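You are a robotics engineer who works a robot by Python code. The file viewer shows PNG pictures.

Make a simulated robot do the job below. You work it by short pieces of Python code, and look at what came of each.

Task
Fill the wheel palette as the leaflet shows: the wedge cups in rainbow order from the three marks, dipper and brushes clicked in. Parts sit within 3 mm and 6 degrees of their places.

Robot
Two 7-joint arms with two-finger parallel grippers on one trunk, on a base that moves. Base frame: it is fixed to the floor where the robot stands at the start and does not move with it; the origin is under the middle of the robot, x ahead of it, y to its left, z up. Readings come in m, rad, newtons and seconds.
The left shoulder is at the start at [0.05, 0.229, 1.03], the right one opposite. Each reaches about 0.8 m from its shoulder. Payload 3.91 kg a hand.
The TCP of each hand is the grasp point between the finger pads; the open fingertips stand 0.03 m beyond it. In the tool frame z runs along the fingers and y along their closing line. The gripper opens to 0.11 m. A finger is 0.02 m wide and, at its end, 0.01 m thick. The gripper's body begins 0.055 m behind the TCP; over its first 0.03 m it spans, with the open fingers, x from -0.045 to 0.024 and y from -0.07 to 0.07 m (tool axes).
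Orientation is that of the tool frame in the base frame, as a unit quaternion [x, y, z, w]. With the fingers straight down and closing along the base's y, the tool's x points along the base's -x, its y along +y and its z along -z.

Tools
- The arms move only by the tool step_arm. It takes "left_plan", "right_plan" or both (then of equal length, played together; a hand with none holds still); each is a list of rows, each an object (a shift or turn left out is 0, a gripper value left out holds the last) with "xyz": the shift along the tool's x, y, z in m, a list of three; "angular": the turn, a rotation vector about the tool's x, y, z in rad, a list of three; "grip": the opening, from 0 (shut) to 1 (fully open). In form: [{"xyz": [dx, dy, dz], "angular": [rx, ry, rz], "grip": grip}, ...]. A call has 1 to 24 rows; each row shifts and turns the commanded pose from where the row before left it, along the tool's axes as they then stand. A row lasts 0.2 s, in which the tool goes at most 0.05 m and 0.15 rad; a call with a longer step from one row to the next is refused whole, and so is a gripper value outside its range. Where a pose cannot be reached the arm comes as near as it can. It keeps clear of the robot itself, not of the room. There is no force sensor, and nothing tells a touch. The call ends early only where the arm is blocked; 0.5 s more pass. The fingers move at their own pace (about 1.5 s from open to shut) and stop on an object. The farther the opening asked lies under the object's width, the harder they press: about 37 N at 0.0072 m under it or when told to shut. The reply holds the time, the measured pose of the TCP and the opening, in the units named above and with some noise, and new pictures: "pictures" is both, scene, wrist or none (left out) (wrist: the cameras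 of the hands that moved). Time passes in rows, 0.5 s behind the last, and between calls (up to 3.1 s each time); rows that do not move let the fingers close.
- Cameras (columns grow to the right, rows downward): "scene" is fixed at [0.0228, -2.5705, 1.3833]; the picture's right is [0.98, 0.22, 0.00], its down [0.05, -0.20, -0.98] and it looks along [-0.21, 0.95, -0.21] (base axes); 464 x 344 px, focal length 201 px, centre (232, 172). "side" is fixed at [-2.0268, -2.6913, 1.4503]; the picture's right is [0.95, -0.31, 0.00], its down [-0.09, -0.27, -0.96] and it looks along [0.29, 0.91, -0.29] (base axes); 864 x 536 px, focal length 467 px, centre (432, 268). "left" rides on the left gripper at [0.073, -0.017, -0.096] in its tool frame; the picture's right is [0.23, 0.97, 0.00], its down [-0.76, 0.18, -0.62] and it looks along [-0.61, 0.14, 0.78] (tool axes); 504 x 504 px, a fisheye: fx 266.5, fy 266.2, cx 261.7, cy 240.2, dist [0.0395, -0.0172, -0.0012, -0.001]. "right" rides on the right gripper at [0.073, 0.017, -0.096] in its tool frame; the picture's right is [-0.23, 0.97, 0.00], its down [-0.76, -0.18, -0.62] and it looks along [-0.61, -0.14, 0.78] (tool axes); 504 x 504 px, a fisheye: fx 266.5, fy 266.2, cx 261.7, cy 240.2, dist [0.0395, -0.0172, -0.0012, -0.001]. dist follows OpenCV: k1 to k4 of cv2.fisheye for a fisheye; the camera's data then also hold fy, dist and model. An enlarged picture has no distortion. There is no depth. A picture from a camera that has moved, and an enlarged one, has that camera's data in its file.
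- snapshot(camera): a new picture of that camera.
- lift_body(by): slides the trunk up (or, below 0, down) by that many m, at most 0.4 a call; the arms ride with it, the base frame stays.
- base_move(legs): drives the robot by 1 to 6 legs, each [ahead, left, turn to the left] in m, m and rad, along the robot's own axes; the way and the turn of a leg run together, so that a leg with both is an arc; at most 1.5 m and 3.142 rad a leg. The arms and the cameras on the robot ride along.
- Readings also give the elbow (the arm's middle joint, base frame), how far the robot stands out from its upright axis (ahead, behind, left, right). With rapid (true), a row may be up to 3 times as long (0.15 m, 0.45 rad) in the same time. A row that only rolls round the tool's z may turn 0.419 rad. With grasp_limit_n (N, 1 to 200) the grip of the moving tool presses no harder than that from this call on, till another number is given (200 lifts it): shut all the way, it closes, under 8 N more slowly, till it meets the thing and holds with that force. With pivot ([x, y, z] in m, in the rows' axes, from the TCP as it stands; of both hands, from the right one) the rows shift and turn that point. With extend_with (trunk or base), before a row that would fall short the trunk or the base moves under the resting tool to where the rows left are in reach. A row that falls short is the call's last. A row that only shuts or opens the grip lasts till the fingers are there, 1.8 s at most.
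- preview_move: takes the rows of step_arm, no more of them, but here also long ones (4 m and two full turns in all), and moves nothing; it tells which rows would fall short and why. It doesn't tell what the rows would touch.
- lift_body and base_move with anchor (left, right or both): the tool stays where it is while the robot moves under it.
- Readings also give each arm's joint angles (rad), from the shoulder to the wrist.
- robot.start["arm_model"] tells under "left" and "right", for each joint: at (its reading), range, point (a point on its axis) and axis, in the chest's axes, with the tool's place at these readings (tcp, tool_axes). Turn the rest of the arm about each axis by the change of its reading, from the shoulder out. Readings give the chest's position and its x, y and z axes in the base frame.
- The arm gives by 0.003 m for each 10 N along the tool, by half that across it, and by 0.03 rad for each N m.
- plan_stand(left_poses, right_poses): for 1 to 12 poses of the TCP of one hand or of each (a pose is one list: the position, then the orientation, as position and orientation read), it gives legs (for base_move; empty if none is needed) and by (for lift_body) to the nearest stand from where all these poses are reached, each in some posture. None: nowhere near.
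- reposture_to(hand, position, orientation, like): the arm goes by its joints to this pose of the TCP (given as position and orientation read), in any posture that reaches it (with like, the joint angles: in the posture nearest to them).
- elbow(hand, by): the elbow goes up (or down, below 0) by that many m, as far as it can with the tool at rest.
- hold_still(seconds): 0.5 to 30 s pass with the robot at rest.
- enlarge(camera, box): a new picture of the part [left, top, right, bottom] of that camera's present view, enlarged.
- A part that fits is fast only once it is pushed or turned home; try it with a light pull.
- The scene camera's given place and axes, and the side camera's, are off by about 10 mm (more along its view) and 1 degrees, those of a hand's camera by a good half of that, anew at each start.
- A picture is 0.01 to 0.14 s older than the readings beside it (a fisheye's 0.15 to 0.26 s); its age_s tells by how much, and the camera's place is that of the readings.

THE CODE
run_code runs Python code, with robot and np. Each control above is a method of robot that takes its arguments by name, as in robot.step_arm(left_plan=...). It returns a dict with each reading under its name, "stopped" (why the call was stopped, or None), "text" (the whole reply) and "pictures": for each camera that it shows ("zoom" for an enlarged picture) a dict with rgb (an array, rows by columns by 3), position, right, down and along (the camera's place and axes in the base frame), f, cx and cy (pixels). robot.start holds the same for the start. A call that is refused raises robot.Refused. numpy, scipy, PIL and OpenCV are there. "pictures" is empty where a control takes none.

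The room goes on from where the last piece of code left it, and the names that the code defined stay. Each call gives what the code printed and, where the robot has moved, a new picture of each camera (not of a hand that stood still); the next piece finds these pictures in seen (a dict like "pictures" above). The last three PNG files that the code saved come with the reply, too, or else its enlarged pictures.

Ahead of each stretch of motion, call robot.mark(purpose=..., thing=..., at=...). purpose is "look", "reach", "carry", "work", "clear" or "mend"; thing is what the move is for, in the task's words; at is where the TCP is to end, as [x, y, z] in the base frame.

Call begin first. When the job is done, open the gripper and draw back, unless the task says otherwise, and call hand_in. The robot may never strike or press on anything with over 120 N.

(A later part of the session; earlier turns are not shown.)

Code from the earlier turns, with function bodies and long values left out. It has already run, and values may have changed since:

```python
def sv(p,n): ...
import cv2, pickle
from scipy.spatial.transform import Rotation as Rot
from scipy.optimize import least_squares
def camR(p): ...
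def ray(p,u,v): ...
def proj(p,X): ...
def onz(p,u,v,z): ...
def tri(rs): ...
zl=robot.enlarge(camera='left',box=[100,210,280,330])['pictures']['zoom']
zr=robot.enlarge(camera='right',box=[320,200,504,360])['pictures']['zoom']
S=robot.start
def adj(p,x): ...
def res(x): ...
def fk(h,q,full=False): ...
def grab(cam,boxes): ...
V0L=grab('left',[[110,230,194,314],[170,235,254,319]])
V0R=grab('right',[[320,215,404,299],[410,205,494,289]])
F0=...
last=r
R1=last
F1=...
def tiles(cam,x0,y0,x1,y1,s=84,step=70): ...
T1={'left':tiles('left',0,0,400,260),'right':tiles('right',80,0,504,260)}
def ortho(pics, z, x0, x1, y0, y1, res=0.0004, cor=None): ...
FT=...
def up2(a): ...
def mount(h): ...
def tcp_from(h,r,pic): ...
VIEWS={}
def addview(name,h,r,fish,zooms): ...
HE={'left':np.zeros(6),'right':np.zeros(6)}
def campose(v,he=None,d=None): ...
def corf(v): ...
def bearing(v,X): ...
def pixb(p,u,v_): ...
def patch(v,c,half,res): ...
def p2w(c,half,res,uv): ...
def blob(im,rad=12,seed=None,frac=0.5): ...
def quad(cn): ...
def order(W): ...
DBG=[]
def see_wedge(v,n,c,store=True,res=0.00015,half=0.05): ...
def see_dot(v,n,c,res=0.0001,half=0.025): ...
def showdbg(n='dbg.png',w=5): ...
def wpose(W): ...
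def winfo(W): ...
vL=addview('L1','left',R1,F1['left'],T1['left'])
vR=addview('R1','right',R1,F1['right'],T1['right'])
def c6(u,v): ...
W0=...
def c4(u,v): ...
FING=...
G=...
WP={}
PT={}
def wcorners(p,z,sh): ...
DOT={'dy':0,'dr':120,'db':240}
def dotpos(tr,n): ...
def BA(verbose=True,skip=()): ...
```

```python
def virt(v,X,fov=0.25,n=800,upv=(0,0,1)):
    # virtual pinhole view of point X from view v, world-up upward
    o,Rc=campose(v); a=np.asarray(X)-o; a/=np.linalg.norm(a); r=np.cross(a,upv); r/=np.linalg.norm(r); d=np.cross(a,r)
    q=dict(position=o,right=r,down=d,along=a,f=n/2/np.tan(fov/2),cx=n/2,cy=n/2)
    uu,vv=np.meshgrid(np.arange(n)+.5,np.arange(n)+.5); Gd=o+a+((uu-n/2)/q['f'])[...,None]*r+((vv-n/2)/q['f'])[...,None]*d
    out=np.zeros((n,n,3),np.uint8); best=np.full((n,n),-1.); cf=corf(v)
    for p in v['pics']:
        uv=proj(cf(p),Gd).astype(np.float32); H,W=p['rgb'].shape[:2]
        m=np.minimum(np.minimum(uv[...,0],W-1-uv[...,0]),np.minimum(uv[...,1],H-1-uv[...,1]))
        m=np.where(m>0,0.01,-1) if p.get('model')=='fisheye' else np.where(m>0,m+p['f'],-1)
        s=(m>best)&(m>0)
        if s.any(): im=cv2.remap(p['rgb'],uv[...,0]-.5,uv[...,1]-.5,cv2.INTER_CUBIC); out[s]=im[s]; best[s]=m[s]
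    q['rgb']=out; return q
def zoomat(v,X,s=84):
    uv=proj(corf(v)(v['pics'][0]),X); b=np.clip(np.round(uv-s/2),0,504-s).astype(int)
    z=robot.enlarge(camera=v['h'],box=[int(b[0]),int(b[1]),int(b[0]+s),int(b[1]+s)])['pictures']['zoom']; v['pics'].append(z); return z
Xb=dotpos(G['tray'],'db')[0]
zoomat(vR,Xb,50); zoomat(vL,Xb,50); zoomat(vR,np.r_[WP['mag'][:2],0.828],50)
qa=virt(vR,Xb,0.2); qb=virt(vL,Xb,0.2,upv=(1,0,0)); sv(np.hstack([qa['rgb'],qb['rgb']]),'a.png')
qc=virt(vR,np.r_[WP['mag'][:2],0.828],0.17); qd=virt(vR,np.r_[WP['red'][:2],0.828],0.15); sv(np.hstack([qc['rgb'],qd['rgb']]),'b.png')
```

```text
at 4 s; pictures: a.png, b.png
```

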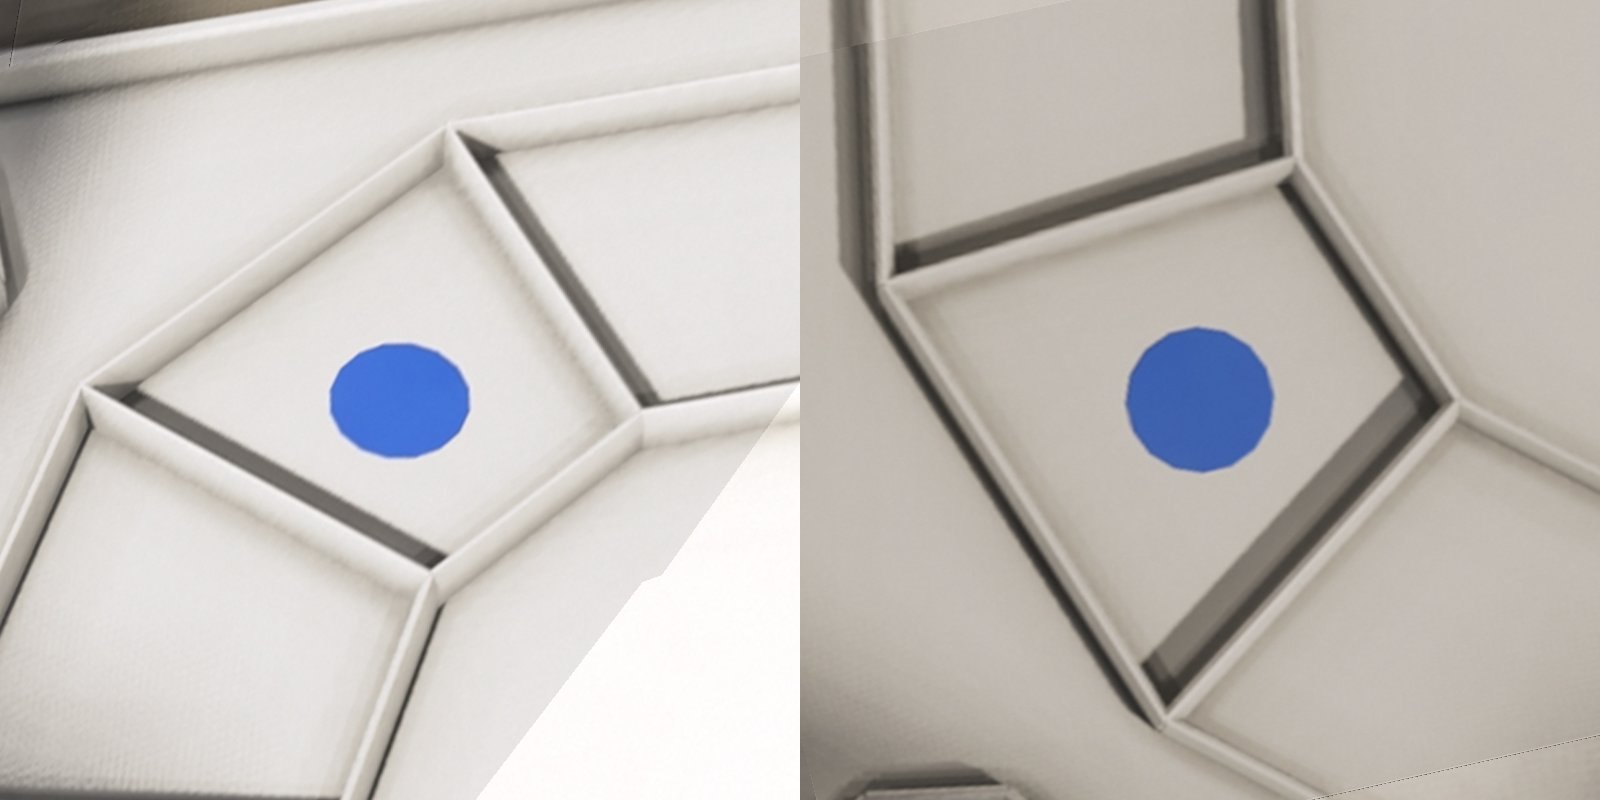

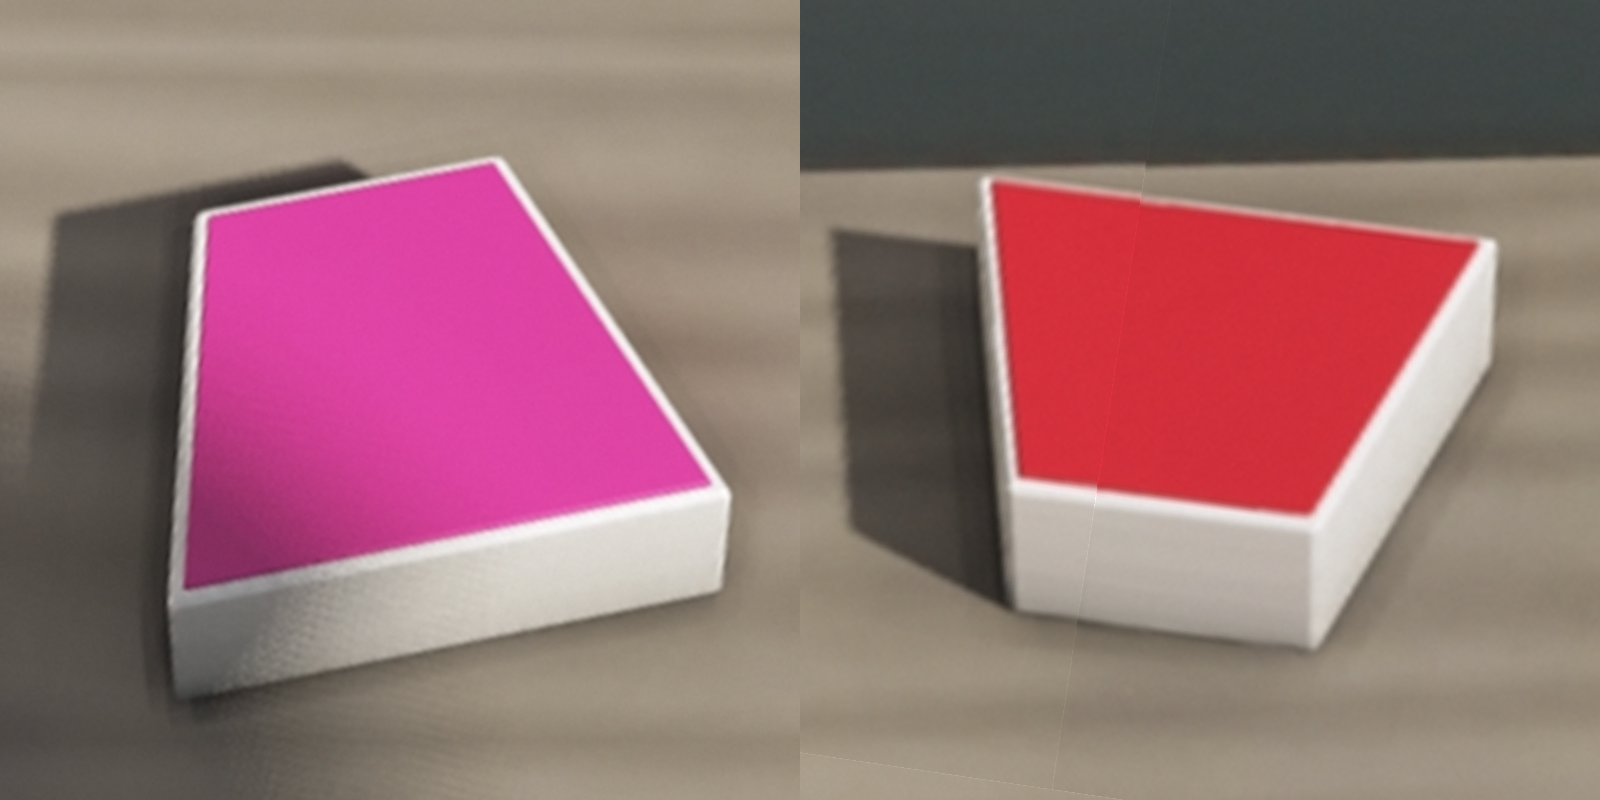

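```python
def totray(X,tr=None):
    tr=G['tray'] if tr is None else tr; X=np.asarray(X,float)-[tr[0],tr[1],tr[3]]; return X@Rot.from_euler('z',tr[2]).as_matrix()
def fromtray(X,tr=None):
    tr=G['tray'] if tr is None else tr; return np.asarray(X,float)@Rot.from_euler('z',tr[2]).as_matrix().T+[tr[0],tr[1],tr[3]]
for a,b in [((83,386),(362,722)),((447,124),(85,283)),((642,408),(497,157)),((432,571),(658,401))]:
    X,e=tri([ray(qa,*a),ray(qb,*b)]); T=totray(X); print(T,e,'apothem',np.hypot(*T[:2])*np.cos(np.pi/12),np.degrees(np.arctan2(T[1],T[0])))
def height(q,top,bot,z):
    X=onz(q,*top,z); o,d=ray(q,*bot); s=(X[:2]-o[:2])@d[:2]/(d[:2]@d[:2]); return z-(o+s*d)[2],X
print(height(qd,(513,526),(513,650),G['ztop']),height(qc,(729,494),(722,589),G['ztop']),height(qc,(169,605),(174,697),G['ztop']))
print(np.linalg.norm(onz(qc,729,494,G['ztop'])-onz(qc,169,605,G['ztop'])),np.linalg.norm(onz(qc,198,213,G['ztop'])-onz(qc,502,157,G['ztop'])))
```

```text
[-0.085   0.0856  0.0057] [0.0002, 0.0002] apothem 0.1165638526637426 134.7975086528471
[-0.0311  0.1163  0.0069] [0.0001, 0.0001] apothem 0.11628114620359468 104.97117922440816
[-0.0178  0.0661  0.0078] [0.0001, 0.0001] apothem 0.06610960832876395 105.05608375411852
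[-0.0485  0.0485  0.0073] [0.0001, 0.0001] apothem 0.06622455874066073 135.00943384272227
(np.float64(0.018943882560765513), array([ 1.1568, -0.1216,  0.8356])) (np.float64(0.01822463393050633), array([ 1.0327, -0.1152,  0.8356])) (np.float64(0.0180777089967481), array([ 1.0169, -0.0602,  0.8356]))
0.05725800073101352 0.03261837580140013
at 4 s; pictures: none, as the robot has not moved
```

```python
RD=np.diag([-1.,1,-1])
def Rz(t): return Rot.from_euler('z',t).as_matrix()
def Rdown(th): return Rz(th)@RD
def yaw(R): return np.arctan2(-R[0,1],R[1,1])
def wrap(a): return (a+np.pi)%(2*np.pi)-np.pi
CMD={}; GR={'left':1.0,'right':1.0}
def resync(r,hs=('left','right')):
    for h in hs: CMD[h]=(np.array(r[h+'_position']),Rot.from_quat(r[h+'_orientation']).as_matrix())
CMD['left']=(vL['P']+vL['d'][3:],vL['R']); CMD['right']=(vR['P']+vR['d'][3:],vR['R'])
def torows(h,poses,grips=None):
    P,R=CMD[h]; rows=[]
    for i,(Q,S_) in enumerate(poses):
        row={'xyz':[float(a) for a in R.T@(Q-P)],'angular':[float(a) for a in Rot.from_matrix(R.T@S_).as_rotvec()]}
        if grips is not None and grips[i] is not None: row['grip']=float(grips[i])
        rows.append(row); P,R=Q,S_
    return rows
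def sm(t): t=np.clip(t,0,1); return t*t*(3-2*t)
def path(h,Q,S_,dth=None,up=0.,down=0.,zmid=None,n=None,vmax=0.045,wmax=0.145,via=None):
    # smooth path: rises 'up' first, arcs over, comes down 'down' last; dth = signed turn about the vertical
    P,R=CMD[h]; Q=np.asarray(Q,float)
    if dth is None: dth=wrap(yaw(S_)-yaw(R))
    res_=Rot.from_matrix(S_@(Rz(dth)@R).T).as_rotvec()
    a=P+[0,0,up]; b=Q+[0,0,down]
    if zmid is not None: a[2]=max(a[2],zmid) if up>0 else a[2]; b[2]=max(b[2],zmid) if down>0 else b[2]
    pts=[P]+([a] if up>0 else [])+([np.asarray(v,float) for v in via] if via is not None else [])+([b] if down>0 else [])+[Q]
    pts=np.array(pts); seg=np.linalg.norm(np.diff(pts,axis=0),axis=1); cs=np.r_[0,np.cumsum(seg)]; L=max(cs[-1],1e-6)
    N=600; s=np.linspace(0,L,N); X=np.stack([np.interp(s,cs,pts[:,k]) for k in range(3)],1)
    s0=cs[1] if up>0 else 0; s1=cs[-2] if down>0 else L
    fr=np.clip((s-s0)/max(s1-s0,1e-6),0,1) if L>1e-5 else np.linspace(0,1,N)
    w=int(min(0.02,0.7*min([x for x in (up,down) if x>0] or [0.02]))/L*N) if len(pts)>2 else 0
    if w>1:
        k=np.ones(2*w+1)/(2*w+1); ext=lambda Y:np.r_[2*Y[0]-Y[w:0:-1],Y,2*Y[-1]-Y[-2:-w-2:-1]]
        X=np.stack([np.convolve(ext(X[:,j]),k,'valid') for j in range(3)],1); fr=np.convolve(ext(fr),k,'valid')
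    ang=abs(dth)+np.linalg.norm(res_)
    cost=np.maximum(np.linalg.norm(np.diff(X,axis=0),axis=1)/vmax,np.abs(np.diff(fr))*ang/wmax); c=np.r_[0,np.cumsum(cost)]; C=c[-1]
    m=n or int(np.ceil(C+1.0))+(1 if C>3 else 0)
    v=np.ones(m); 
    if m>=3: v[0]=0.55; v[-1]=0.4
    if m>=7: v[-2]=0.8
    t=np.cumsum(v)/v.sum()*C; idx=np.interp(t,c,np.arange(N))
    out=[]
    for i in idx:
        f=np.interp(i,np.arange(N),fr); out.append((np.array([np.interp(i,np.arange(N),X[:,k]) for k in range(3)]),Rot.from_rotvec(res_*f).as_matrix()@Rz(dth*f)@R))
    out[-1]=(Q,S_); return out
def brief(r,h):
    P=np.array(r[h+'_position']); R=Rot.from_quat(r[h+'_orientation']).as_matrix()
    print(h,'t',r['time_s'],'P',P,'err mm',((P-CMD[h][0])*1000).round(1),'rot mrad',(Rot.from_matrix(R@CMD[h][1].T).as_rotvec()*1000).round(1),'w',r[h+'_grip_width'],'\n   q',r[h+'_joint angles'],'elb',r[h+'_elbow'],'chest',r['chest position'],'stop',r['stopped'])
def run(plans,grips=None,preview=False,**kw):
    global last
    grips=grips or {}; rows={h:torows(h,p,grips.get(h)) for h,p in plans.items()}; N=len(next(iter(rows.values())))
    if preview:
        r=robot.preview_move(**{h+'_plan':x[:24] for h,x in rows.items()}); print(N,'rows',r['text']); return r
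    for i in range(0,N,24):
        r=robot.step_arm(**{h+'_plan':x[i:i+24] for h,x in rows.items()},**kw); last=r
        if r['stopped']: print('STOPPED',r['text']); resync(r,plans); raise RuntimeError('stopped')
    for h,p in plans.items():
        CMD[h]=p[-1]; brief(r,h)
    extra=[l for l in r['text'].split('\n') if l.split(':')[0] not in r]
    if extra: print(extra)
    return r
def gfirst(n,g,at=0): return [None]*at+[g]+[None]*(n-at-1)
def look(name,h,targets=(),s=84):
    f=robot.snapshot(camera=h)['pictures'][h]; v=addview(name,h,last,f,[])
    for X in targets: zoomat(v,X,s)
    return v
ZH=0.90
th=WP['blue'][2]-np.pi/2
pr=path('right',np.r_[WP['blue'][:2],ZH],Rdown(th),down=0.03)
pl=path('left',[0.86,0.45,1.10],Rdown(0),n=len(pr))
r=run({'right':pr,'left':pl},preview=True)
if 'short' not in r['text']:
    robot.mark(purpose='reach',thing='blue wedge cup',at=[float(x) for x in pr[-1][0]])
    run({'right':pr,'left':pl},{'right':gfirst(len(pr),0.6)})
```

```text
9 rows every row is in reach
right t 6.5 P [ 0.8165 -0.3078  0.8991] err mm [ 0.5  0.1 -0.9] rot mrad [ 5.1 -5.1  2.2] w 0.0663 
   q [1.677, 1.279, -1.688, 2.143, -1.553, 1.536, -1.904] elb [0.6047, -0.5243, 1.0989] chest [0.4499, -0.0012, 1.0896] stop None
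left t 6.5 P [0.8594 0.4512 1.0994] err mm [-0.6  1.2 -0.6] rot mrad [-2.  0. -6.] w 0.1098 
   q [2.4, 1.229, -1.986, 1.525, 1.824, -1.955, 0.29] elb [0.5903, 0.5142, 1.1753] chest [0.4499, -0.0012, 1.0896] stop None
at 6 s; pictures: scene, right, left, side
```

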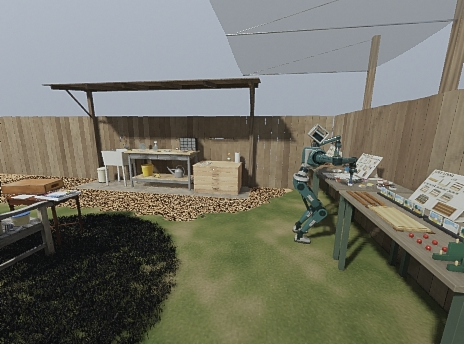

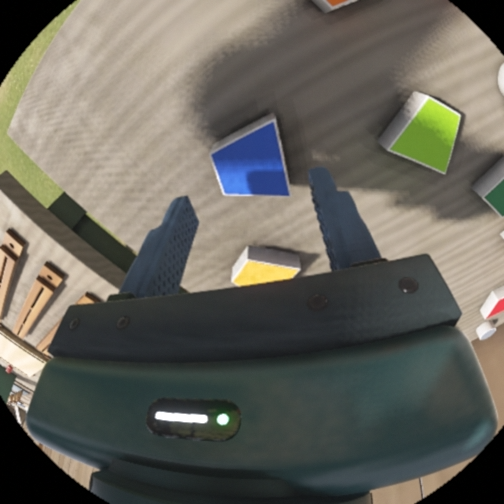

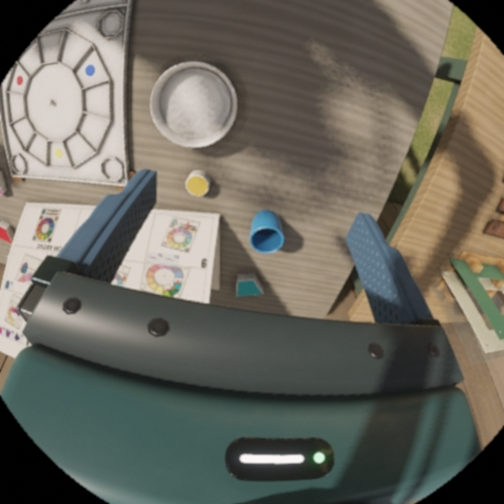

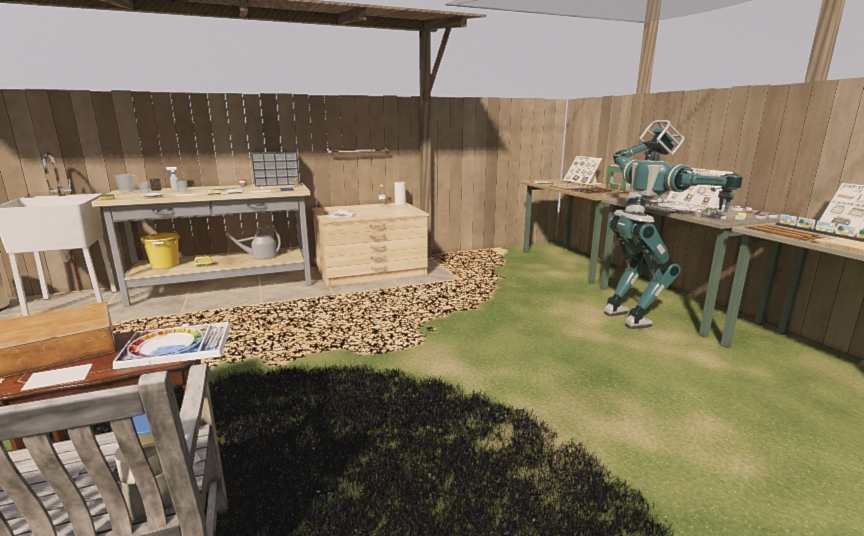

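```python
def wc(n): return np.r_[WP[n][:2],G['zin'] if n.endswith('_in') else G['ztop']]
print(seen['right']['position'],seen['right']['along'],seen['right'].get('age_s'))
v=look('R2','right',[wc('blue'),wc('ygr')],130); p=v['pics'][0]; print(p['position'],p['along'],p['age_s'],v['P'],Rot.from_matrix(v['R']@CMD['right'][1].T).as_rotvec())
for n in ('blue','ygr'): print(n,winfo(see_wedge(v,n,wc(n))),WP[n])
vl=look('L2','left',[dotpos(G['tray'],n)[0] for n in DOT],70)
for n in DOT: print(n,see_dot(vl,n,dotpos(G['tray'],n)[0]),dotpos(G['tray'],n)[0])
Xt=onz(corf(vl)(vl['pics'][0]),248,288,G['ztop']); zoomat(vl,Xt,70); print('teal',winfo(see_wedge(vl,'teal',Xt)))
showdbg(w=6); BA(); print(WP['blue'],WP['teal'])
vl['pics']+=tiles('left',140,50,300,260)
sv(ortho(vl['pics'],0.836,0.75,1.25,0.25,0.60,0.0004,corf(vl)),'a.png')
```

```text
[ 0.7542 -0.2659  0.9947] [ 0.5135 -0.3537 -0.7818] 0.252
[ 0.7542 -0.2659  0.9947] [ 0.5135 -0.3537 -0.7818] 0.252 [ 0.8163 -0.3081  0.8989] [ 0.0049 -0.0041  0.0028]
blue (array([ 0.8132, -0.3074,  0.8356]), np.float64(68.1), array([53. , 30.1, 42.9])) [ 0.816  -0.3079  1.1863]
ygr (array([ 0.8583, -0.1876,  0.8356]), np.float64(-48.6), array([52.9, 30.2, 42.9])) [ 0.8619 -0.1862 -0.8507]
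dy (array([0.9664, 0.1209, 0.8201]), array([0.0173, 0.0174])) [0.9673 0.1207 0.8201]
dr (array([0.8335, 0.0356, 0.8201]), array([0.0163, 0.017 ])) [0.8344 0.0349 0.8201]
db (array([0.8259, 0.1929, 0.8201]), array([0.0172, 0.0174])) [0.8266 0.1928 0.8201]
teal (array([1.1899, 0.4985, 0.8356]), np.float64(20.7), array([53.8, 30.4, 43.8]))
cost 23.0 331
HE L [ 0.0004  0.0034  0.0029 -0.0013  0.0022  0.0045] [0.0016 0.002  0.0018 0.0009 0.0004 0.0016]
HE R [ 0.0074 -0.0069  0.0018 -0.0035  0.0066 -0.0014] [0.0021 0.0025 0.002  0.0009 0.0005 0.0016]
{'shape': array([0.0536, 0.0303, 0.0434]), 'ztop': np.float64(0.8342801957566098), 'tray': array([0.8754, 0.1162, 0.0479, 0.8192, 0.0913]), 'fing': array([0.0298, 0.0097, 0.0553]), 'zin': np.float64(0.8382801957566098)}
sd ztop,tray [0.002  0.0011 0.0005 0.0019 0.0021 0.0002]
bad {}
last d [array([-0.3, -0.1, -0.4, -0.2, -0.1, -0.8]), array([ 0.3, -0.2, -0.1,  0.7, -0.1,  1. ]), array([-0.3, -0.1,  0.4,  0.3,  0.3, -0.1])]
[ 0.8146 -0.3082  1.1861] [1.1909 0.4986 0.3609]
at 6 s; pictures: dbg.png, a.png
```

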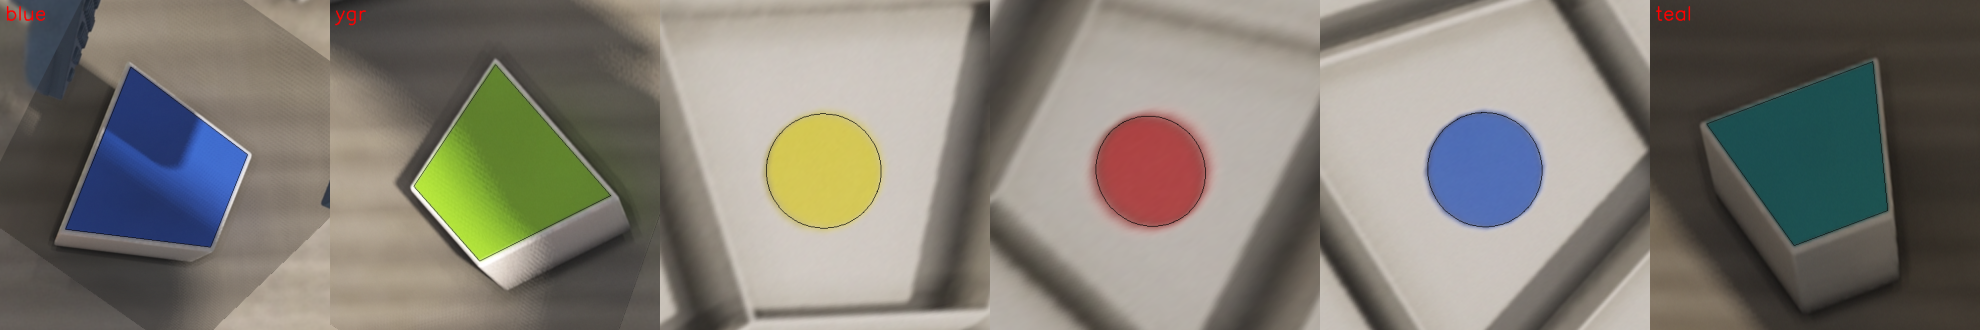

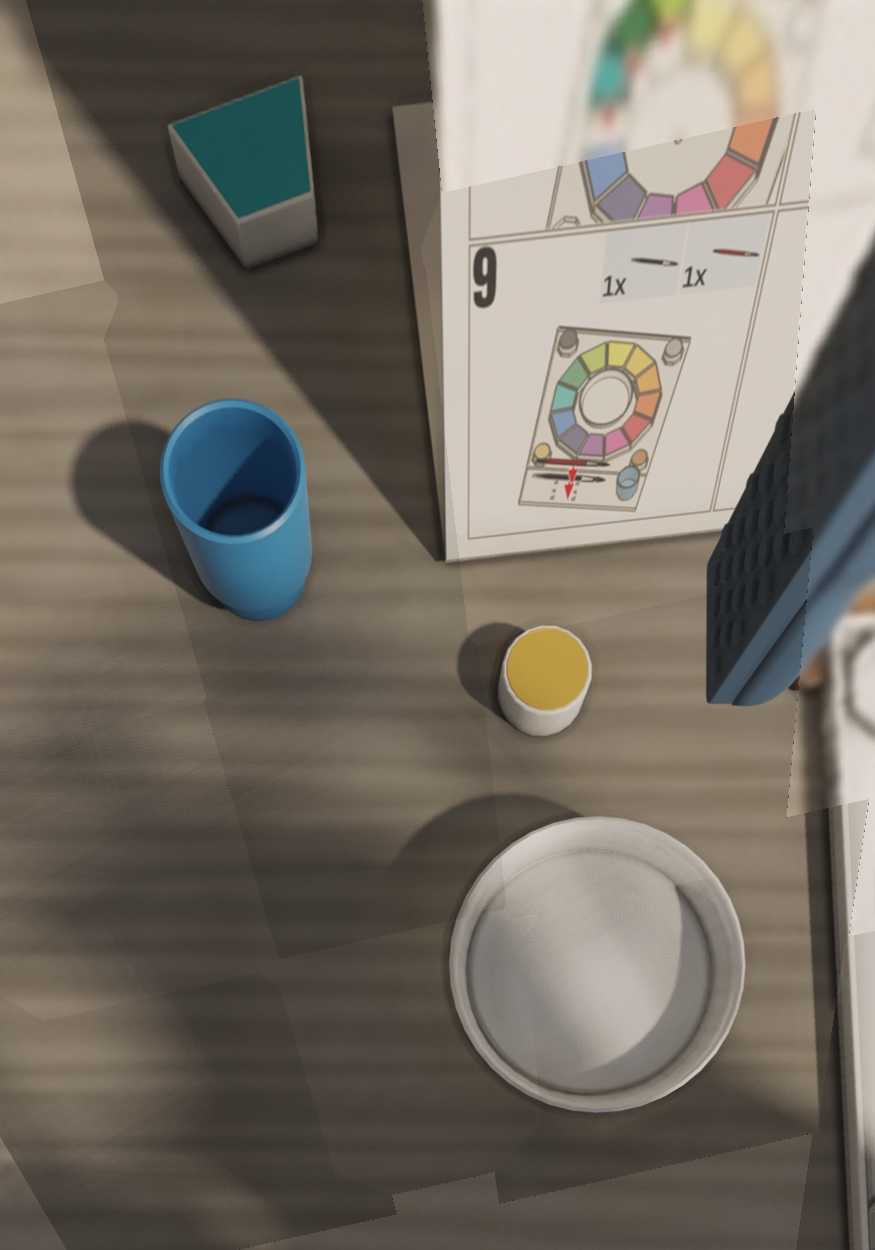

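```python
GD=0.0085
def zgrasp(): return G['ztop']-GD+0.03
th=WP['blue'][2]-np.pi/2
pr=path('right',np.r_[WP['blue'][:2],zgrasp()],Rdown(th),vmax=0.025)
robot.mark(purpose='reach',thing='blue wedge cup',at=[float(x) for x in pr[-1][0]])
run({'right':pr})
v=look('R3','right',[wc('blue')],170)
print(winfo(see_wedge(v,'blue',wc('blue'))))
BA()
run({'right':[CMD['right']]},{'right':[0.0]},grasp_limit_n=20)
v=look('R4','right',[wc('blue')],170)
print(winfo(see_wedge(v,'blue',wc('blue'),store=False)),WP['blue'])
showdbg(); sv(v['pics'][-1],'a.png')
```

```text
right t 7.5 P [ 0.8169 -0.3086  0.8691] err mm [ 2.3 -0.4 13.3] rot mrad [ 28.  -23.8   2.5] w 0.0661 
   q [1.595, 1.292, -1.712, 2.136, -1.623, 1.431, -1.918] elb [0.6026, -0.5232, 1.0857] chest [0.4479, -0.0006, 1.0905] stop None
Traceback (most recent call last):
  File "code19", line 9, in <module>
    print(winfo(see_wedge(v,'blue',wc('blue'))))
          ~~~~~^^^^^^^^^^^^^^^^^^^^^^^^^^^^^^^^
  File "code13", line 89, in winfo
    c,a=wpose(W); return c,round(np.degrees(a),1),(np.array([np.linalg.norm(W[0]-W[1]),np.linalg.norm(W[2]-W[3]),np.linalg.norm(W[:2].mean(0)-W[2:].mean(0))])*1000).round(1)
        ~~~~~^^^
  File "code13", line 85, in wpose
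    u=W[:2].mean(0)-W[2:].mean(0); t=(W[0]-W[1])+(W[3]-W[2])
      ~^^^^
TypeError: 'NoneType' object is not subscriptable
at 7 s; pictures: scene, right, side, 124_zoom.png
```

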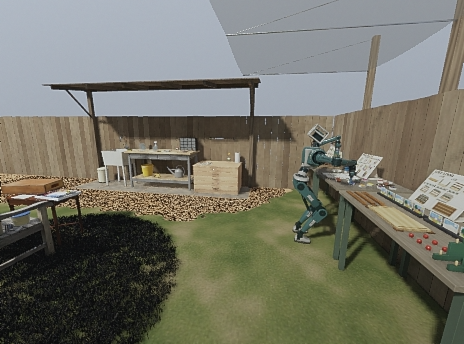

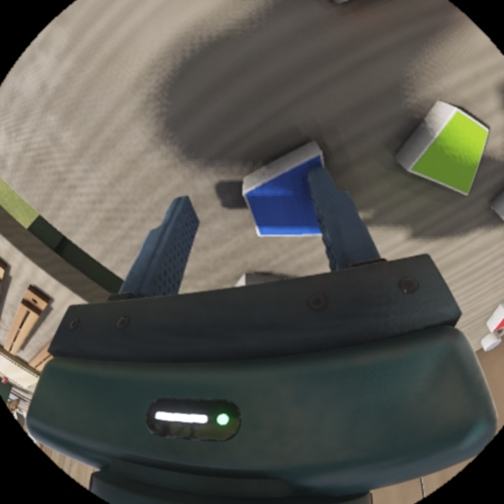

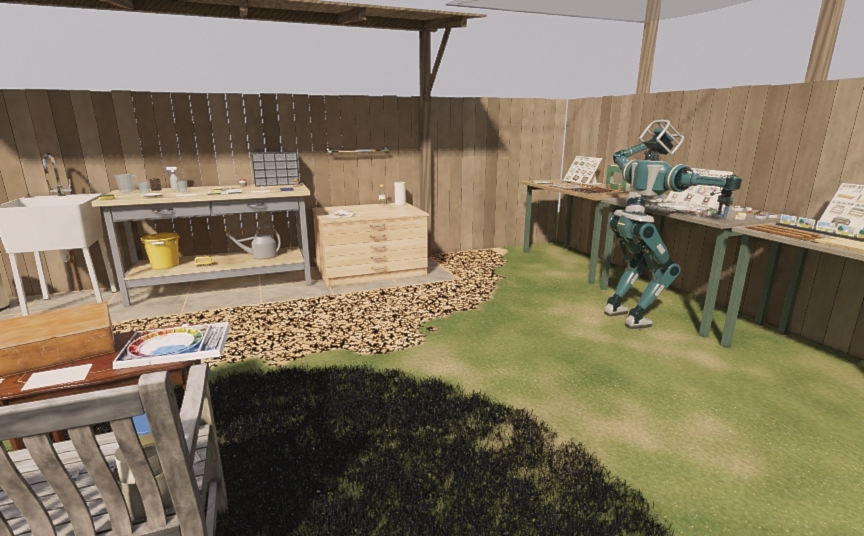

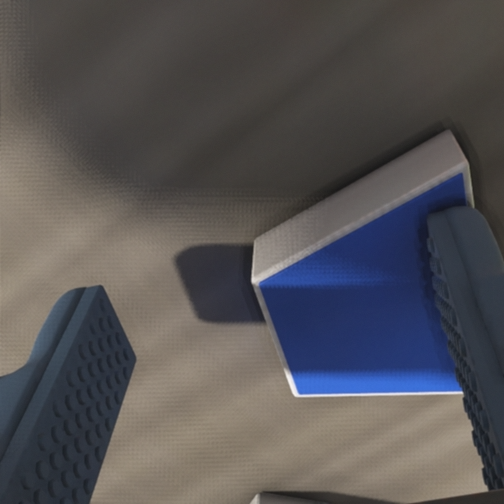

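```python
v=VIEWS['R3']; DBG.clear()
v2=look('R3b','right',[wc('blue'),wc('ygr')],170); print(v['pics'][0]['position'],v2['pics'][0]['position'],v2['pics'][0]['along'])
sv(np.hstack([ortho(VIEWS[k]['pics'],G['ztop'],0.75,0.90,-0.37,-0.14,0.0003,corf(VIEWS[k])) for k in ('R2','R3b')]),'a.png')
print(winfo(see_wedge(v2,'ygr',wc('ygr'),store=False)),WP['ygr'])
z=corf(v2)(v2['pics'][1])
for uv in [(260,284),(297,393),(463,174)]: print(onz(z,*uv,G['ztop']))
print(wcorners(WP['blue'],G['ztop'],G['shape']))
for sy in(-1,1):
    for sx in (1,-1): print(sy,sx,proj(z,v2['P']+v2['R']@[sx*0.0097,sy*0.0333,0.03]))
print(last['text'])
```

```text
[ 0.7544 -0.2681  0.9637] [ 0.7544 -0.2681  0.9637] [ 0.5277 -0.3341 -0.781 ]
(array([ 0.8651, -0.184 ,  0.8343]), np.float64(-49.0), array([55.8, 32.2, 44.9])) [ 0.8607 -0.1866 -0.8514]
[ 0.8171 -0.3097  0.8343]
[ 0.8456 -0.3204  0.8343]
[ 0.821  -0.2637  0.8343]
[[ 0.7979 -0.278   0.8343]
 [ 0.8476 -0.2981  0.8343]
 [ 0.8205 -0.334   0.8343]
 [ 0.7924 -0.3226  0.8343]]
-1 1 [102.2231 284.2405]
-1 -1 [137.3635 359.5183]
1 1 [426.1625 214.6537]
1 -1 [437.3179 300.6919]
time_s: 7.5
left_position: [0.8589, 0.451, 1.1003]
left_orientation: [0.003, 1.0, -0.001, 0.001]
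left_grip_width: 0.1098
left_joint angles: [2.4, 1.229, -1.986, 1.529, 1.824, -1.953, 0.293]
left_elbow: [0.5903, 0.5142, 1.1753]
right_position: [0.8169, -0.3086, 0.8691]
right_orientation: [0.19, 0.982, 0.016, 0.009]
right_grip_width: 0.0661
right_joint angles: [1.595, 1.292, -1.712, 2.136, -1.623, 1.431, -1.918]
right_elbow: [0.6026, -0.5232, 1.0857]
right joints allow a turn about the tool's z of: [4.887, -1.047]
trunk travel left (down, up): [-0.31, 0.193]
robot x, y, heading: [0.4466, 0.0004, -0.007]
stands out: [0.452, 0.295, 0.575, 0.585]
chest position: [0.4479, -0.0006, 1.0905]
chest axes: [[1.0, -0.0056, 0.0019], [0.0056, 1.0, -0.001], [-0.0019, 0.001, 1.0]]
at 7 s; pictures: a.png
```

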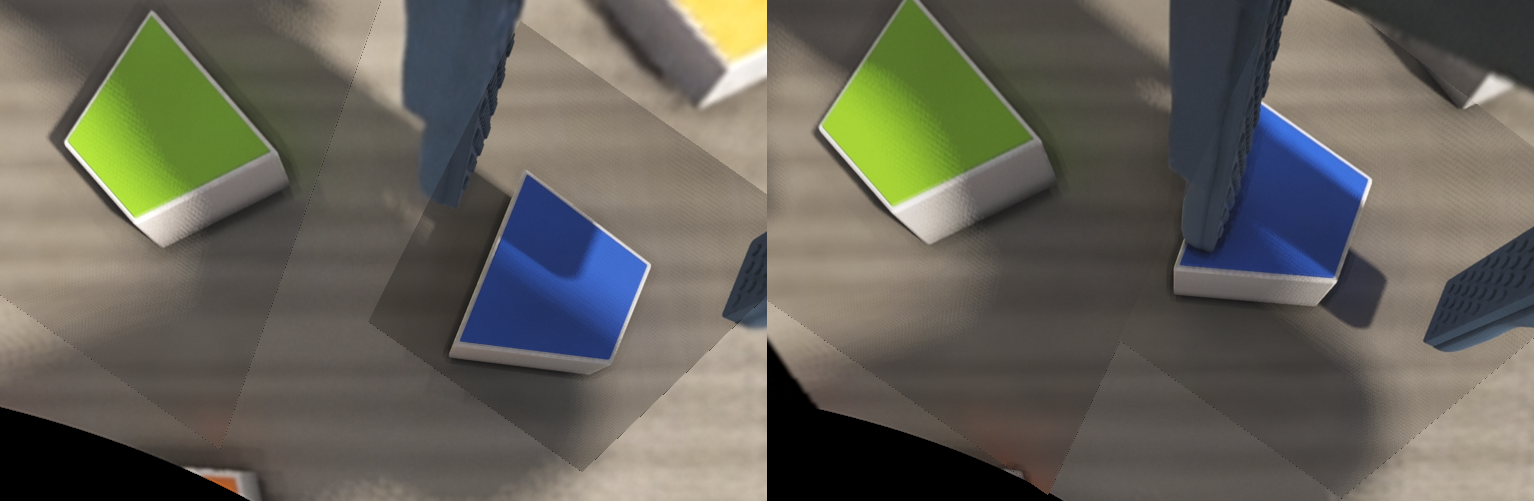

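```python
for k in ('R3','R3b'): VIEWS.pop(k)
th=WP['blue'][2]-np.pi/2
tgt=np.array([0.836,-0.2935,0.888])
P,R=CMD['right']
pr=[(P+[0,0,0.022],R),(P+[0.004,0.003,0.032],R),(tgt+[-0.005,-0.003,0.001],R),(tgt,R)]
robot.mark(purpose='mend',thing='blue wedge cup',at=[float(x) for x in tgt])
run({'right':pr})
v=look('R3','right',[np.r_[tgt[:2],G['ztop']],wc('ygr')],150)
W=see_wedge(v,'blue2',np.r_[tgt[:2],G['ztop']]); print(winfo(W)); print(winfo(see_wedge(v,'ygr',wc('ygr'))))
showdbg(); BA(); print(WP['blue2'])
```

```text
right t 8.9 P [ 0.8355 -0.2923  0.8888] err mm [-0.5  1.2  0.8] rot mrad [ 2.  -0.4  2.5] w 0.0662 
   q [1.627, 1.19, -1.672, 2.073, -1.574, 1.517, -1.881] elb [0.6315, -0.5099, 1.0967] chest [0.4488, -0.0007, 1.0897] stop None
Traceback (most recent call last):
  File "code21", line 10, in <module>
    W=see_wedge(v,'blue2',np.r_[tgt[:2],G['ztop']]); print(winfo(W)); print(winfo(see_wedge(v,'ygr',wc('ygr'))))
                                                           ~~~~~^^^
  File "code13", line 89, in winfo
    c,a=wpose(W); return c,round(np.degrees(a),1),(np.array([np.linalg.norm(W[0]-W[1]),np.linalg.norm(W[2]-W[3]),np.linalg.norm(W[:2].mean(0)-W[2:].mean(0))])*1000).round(1)
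        ~~~~~^^^
  File "code13", line 85, in wpose
    u=W[:2].mean(0)-W[2:].mean(0); t=(W[0]-W[1])+(W[3]-W[2])
      ~^^^^
TypeError: 'NoneType' object is not subscriptable
at 9 s; pictures: scene, right, side, 131_zoom.png, 132_zoom.png
```

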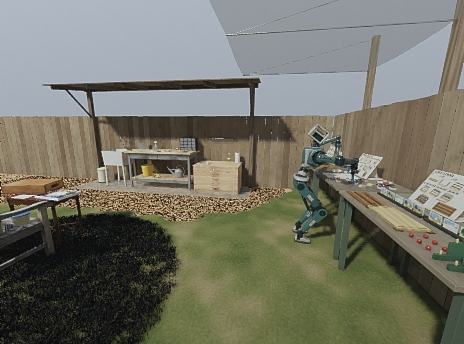

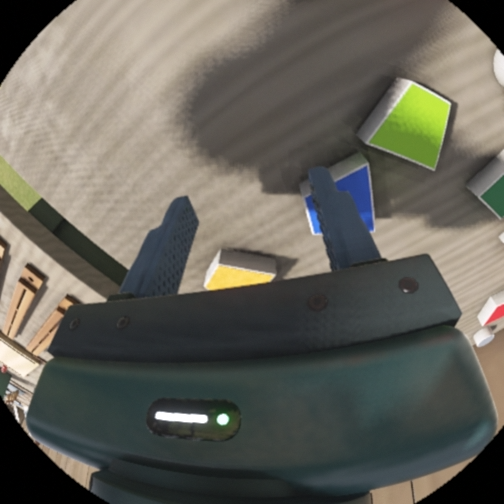

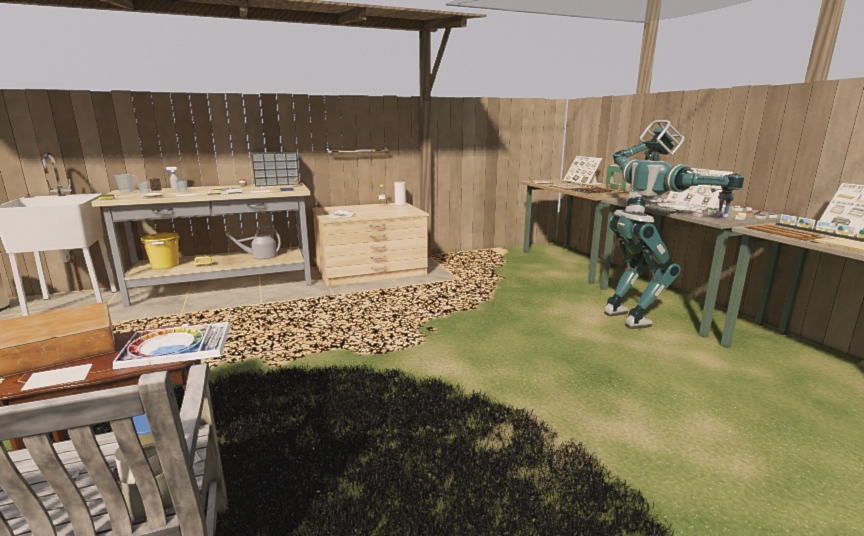

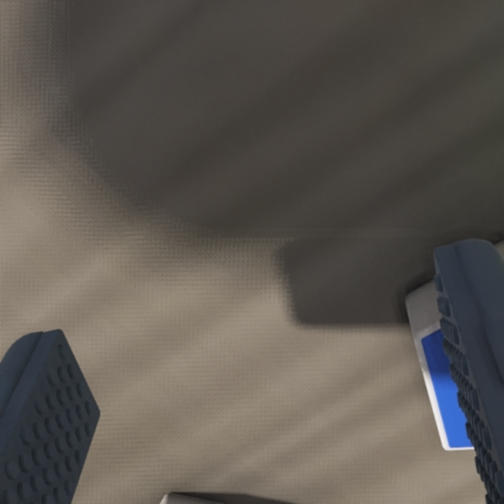

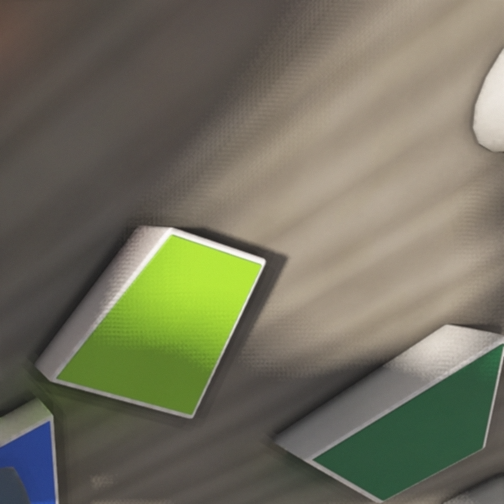

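```python
DBG.clear(); v=VIEWS['R3']
Xb=onz(corf(v)(v['pics'][0]),342,200,G['ztop']); print(Xb)
v2=look('R3b','right',[Xb,wc('ygr')],130)
print(v2['pics'][0]['position'],v['pics'][0]['position'],v2['pics'][0]['age_s'])
sv(np.hstack([ortho(VIEWS[k]['pics'],G['ztop'],0.80,0.98,-0.34,-0.14,0.0003,corf(VIEWS[k])) for k in ('R3','R3b')]),'a.png')
print(winfo(see_wedge(v2,'ygr',wc('ygr'),store=False)),WP['ygr'])
z=robot.enlarge(camera='side',box=[690,185,770,235])['pictures']['zoom']; sv(z,'b.png')
z=robot.enlarge(camera='scene',box=[340,165,395,205])['pictures']['zoom']; sv(z,'c.png')
```

```text
[ 0.8838 -0.2527  0.8343]
[ 0.7762 -0.2514  0.9852] [ 0.7762 -0.2514  0.9852] 0.229
(array([ 0.8623, -0.1848,  0.8343]), np.float64(-48.8), array([54.6, 31.2, 44.3])) [ 0.8607 -0.1866 -0.8514]
at 9 s; pictures: a.png, b.png, c.png
```

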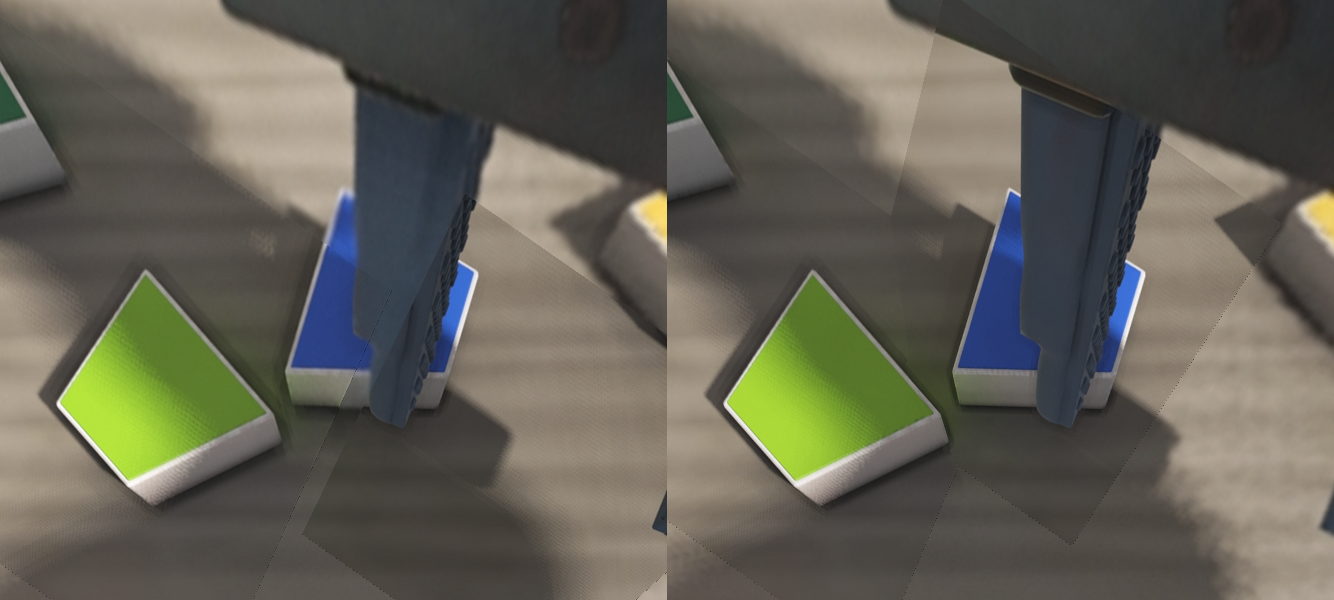

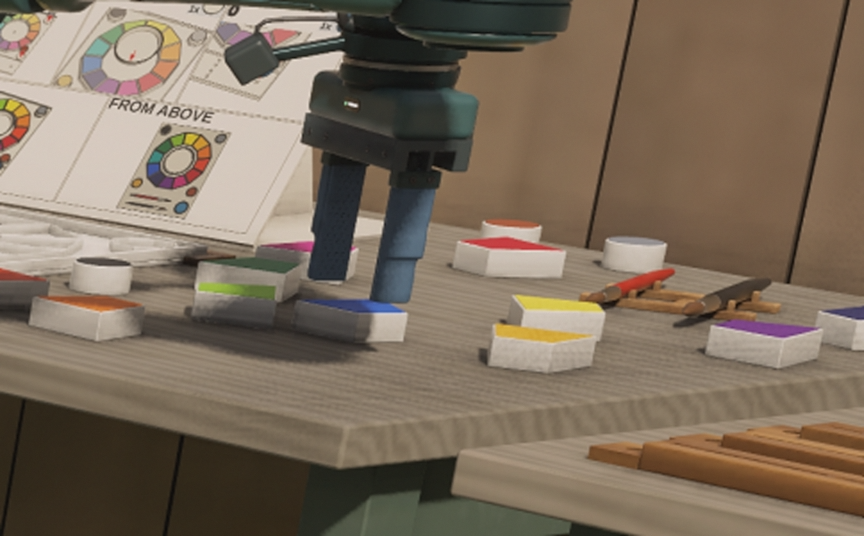

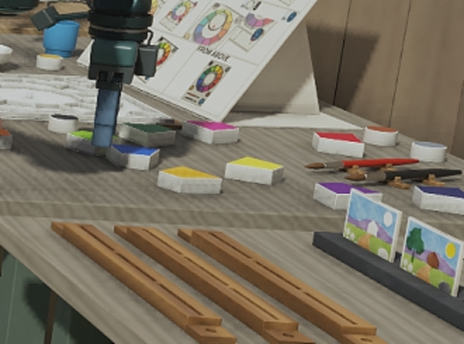

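```python
import inspect
VIEWS.pop('R3b'); VIEWS.pop('R3'); DBG.clear()
VIEWS['R2']['sig']=0.002; VIEWS['L2']['sig']=0.0015
def BA(verbose=True,skip=()):
    vs=[v for k,v in VIEWS.items() if v['obs'] and k not in skip]
    for v in vs:
        for n,b in v['obs'].items():
            if len(b)==4 and n not in WP:
                o,Rc=campose(v); d=b@Rc.T; z=G['zin'] if n.endswith('_in') else G['ztop']; c,a=wpose(o+d*((z-o[2])/d[:,2])[:,None]); WP[n]=np.array([c[0],c[1],a])
    used={n for v in vs for n in v['obs']}
    wn=[n for n in WP if n in used]; pn=[n for n in PT if n in used]
    x0=np.r_[HE['left'],HE['right'],G['shape'],G['ztop'],G['tray'],G['fing'],G['zin'],np.ravel([v['d'] for v in vs]),np.ravel([WP[n] for n in wn]),np.ravel([PT[n] for n in pn])]
    nv=len(vs); iw=25+6*nv; ip=iw+3*len(wn)
    def fhead(x):
        he={'left':x[:6],'right':x[6:12]}; fg=x[21:24]
        r=[x[[0,1,2,6,7,8]]/0.009,x[[3,4,5,9,10,11]]/0.004,(fg-[0.03,0.009,0.055])/[0.001,0.002,0.0007],[(x[24]-x[15]-0.003)/0.005]]
        for h in FING:
            t,M=mount(h); o=t+he[h][3:]; Rc=Rot.from_rotvec(he[h][:3]).as_matrix()@M
            for sy,sx,b in FING[h]:
                e=(np.array([sx*fg[1],sy*fg[2],fg[0]])-o)@Rc; r.append((e/np.linalg.norm(e)-b)/0.003)
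        return np.concatenate(r)
    def fview(x,i,info=None):
        v=vs[i]; d=x[25+6*i:31+6*i]; s=v.get('sig',0.0007); r=[d/np.array([0.0015*s/0.0007]*3+[s]*3)]; o,Rc=campose(v,x[:6] if v['h']=='left' else x[6:12],d)
        for n,b in v['obs'].items():
            if n in DOT: X=dotpos(x[16:21],n); sg=0.0001
            elif n in PT: j=pn.index(n); X=x[ip+3*j:ip+3*j+3][None]; sg=0.0003
            else: j=wn.index(n); X=wcorners(x[iw+3*j:iw+3*j+3],x[24] if n.endswith('_in') else x[15],x[12:15]); sg=0.00025
            e=(X-o)@Rc; L=np.linalg.norm(e,axis=1,keepdims=True); rr=(e/L-b)/(sg/L+0.0003); r.append(rr.ravel())
            if info is not None: info[([k for k in VIEWS if VIEWS[k] is v][0],n)]=float(np.abs(rr).max())
        return np.concatenate(r)
    def cols(i):
        v=vs[i]; c=list(range(0,6) if v['h']=='left' else range(6,12))+list(range(12,21))+[24]+list(range(25+6*i,31+6*i))
        for n in v['obs']:
            if n in wn: j=wn.index(n); c+=range(iw+3*j,iw+3*j+3)
            if n in pn: j=pn.index(n); c+=range(ip+3*j,ip+3*j+3)
        return c
    blocks=[(fhead,list(range(25)))]+[((lambda x,i=i:fview(x,i)),cols(i)) for i in range(nv)]
    x=x0.copy()
    for it in range(5):
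        H=np.eye(len(x))*1e-3; g=np.zeros(len(x)); cost=0;nr=0
        for fn,c in blocks:
            r0=fn(x); J=np.zeros((len(r0),len(c)))
            for k,j in enumerate(c):
                y=x.copy(); y[j]+=1e-6; J[:,k]=(fn(y)-r0)/1e-6
            w=1/np.sqrt(1+(r0/2)**2); H[np.ix_(c,c)]+=J.T@(J*w[:,None]); g[c]+=J.T@(w*r0); cost+=(w*r0**2).sum()/2; nr+=len(r0)
        dx=np.linalg.solve(H,-g); x+=dx
        if np.abs(dx).max()<2e-5: break
    HE['left'],HE['right']=x[:6].copy(),x[6:12].copy(); G.update(shape=x[12:15],ztop=float(x[15]),tray=x[16:21],fing=x[21:24],zin=float(x[24]))
    for i,v in enumerate(vs): v['d']=x[25+6*i:31+6*i].copy()
    for j,n in enumerate(wn): WP[n]=x[iw+3*j:iw+3*j+3].copy()
    for j,n in enumerate(pn): PT[n]=x[ip+3*j:ip+3*j+3].copy()
    sd=np.sqrt(np.diag(np.linalg.inv(H))); info={}
    for i in range(nv): fview(x,i,info)
    if verbose: print('HE L',HE['left'],sd[:6],'\nHE R',HE['right'],sd[6:12],'\nshape',G['shape'],'fing',G['fing'],'sd ztop,tray',sd[15:21])
    print('BA',round(cost,1),nr,'ztop %.4f zin %.4f'%(G['ztop'],G['zin']),'tray',G['tray'],'bad',{k:round(e,1) for k,e in info.items() if e>3},'d',(vs[-1]['d']*1000).round(1))
def settle(pl,k=2): return pl+[pl[-1]]*k
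th=np.radians(73.5-90); tgt=np.array([0.888,-0.2566,0.885])
pr=settle(path('right',tgt,Rdown(th),vmax=0.03))
robot.mark(purpose='mend',thing='blue wedge cup',at=[float(x) for x in tgt])
run({'right':pr})
v=look('R3','right',[np.r_[tgt[:2],G['ztop']],wc('ygr')],150)
W=see_wedge(v,'blue2',np.r_[tgt[:2],G['ztop']]); print(winfo(W) if W is not None else None); print(winfo(see_wedge(v,'ygr',wc('ygr'))))
showdbg(); BA(); print(WP.get('blue2'))
```

```text
right t 10.2 P [ 0.888  -0.2566  0.8878] err mm [0.  0.  2.8] rot mrad [ 0.   0.  -3.2] w 0.0662 
   q [1.648, 0.977, -1.7, 1.88, -1.546, 1.496, -1.958] elb [0.6865, -0.4739, 1.0992] chest [0.4486, -0.0005, 1.0871] stop None
(array([ 0.8897, -0.2577,  0.8343]), np.float64(73.5), array([55.5, 31.4, 44.8]))
(array([ 0.8617, -0.1857,  0.8343]), np.float64(-48.7), array([55.2, 31.3, 44.8]))
HE L [ 0.0016  0.003   0.0025 -0.0006  0.0021  0.0034] [0.0018 0.002  0.0021 0.0009 0.0005 0.0016] 
HE R [ 0.0091 -0.008   0.0014 -0.0028  0.0071 -0.002 ] [0.0021 0.0024 0.0022 0.0009 0.0005 0.0016] 
shape [0.0535 0.0302 0.0433] fing [0.0299 0.0098 0.0557] sd ztop,tray [0.002  0.0011 0.0006 0.0021 0.0021 0.0002]
BA 23.3 361 ztop 0.8382 zin 0.8412 tray [0.8749 0.1155 0.0487 0.8224 0.091 ] bad {} d [ 0.   0.1 -0.1  0.2  0.3 -1.3]
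[ 0.8876 -0.2558  1.2827]
at 10 s; pictures: scene, right, side, dbg.png
```

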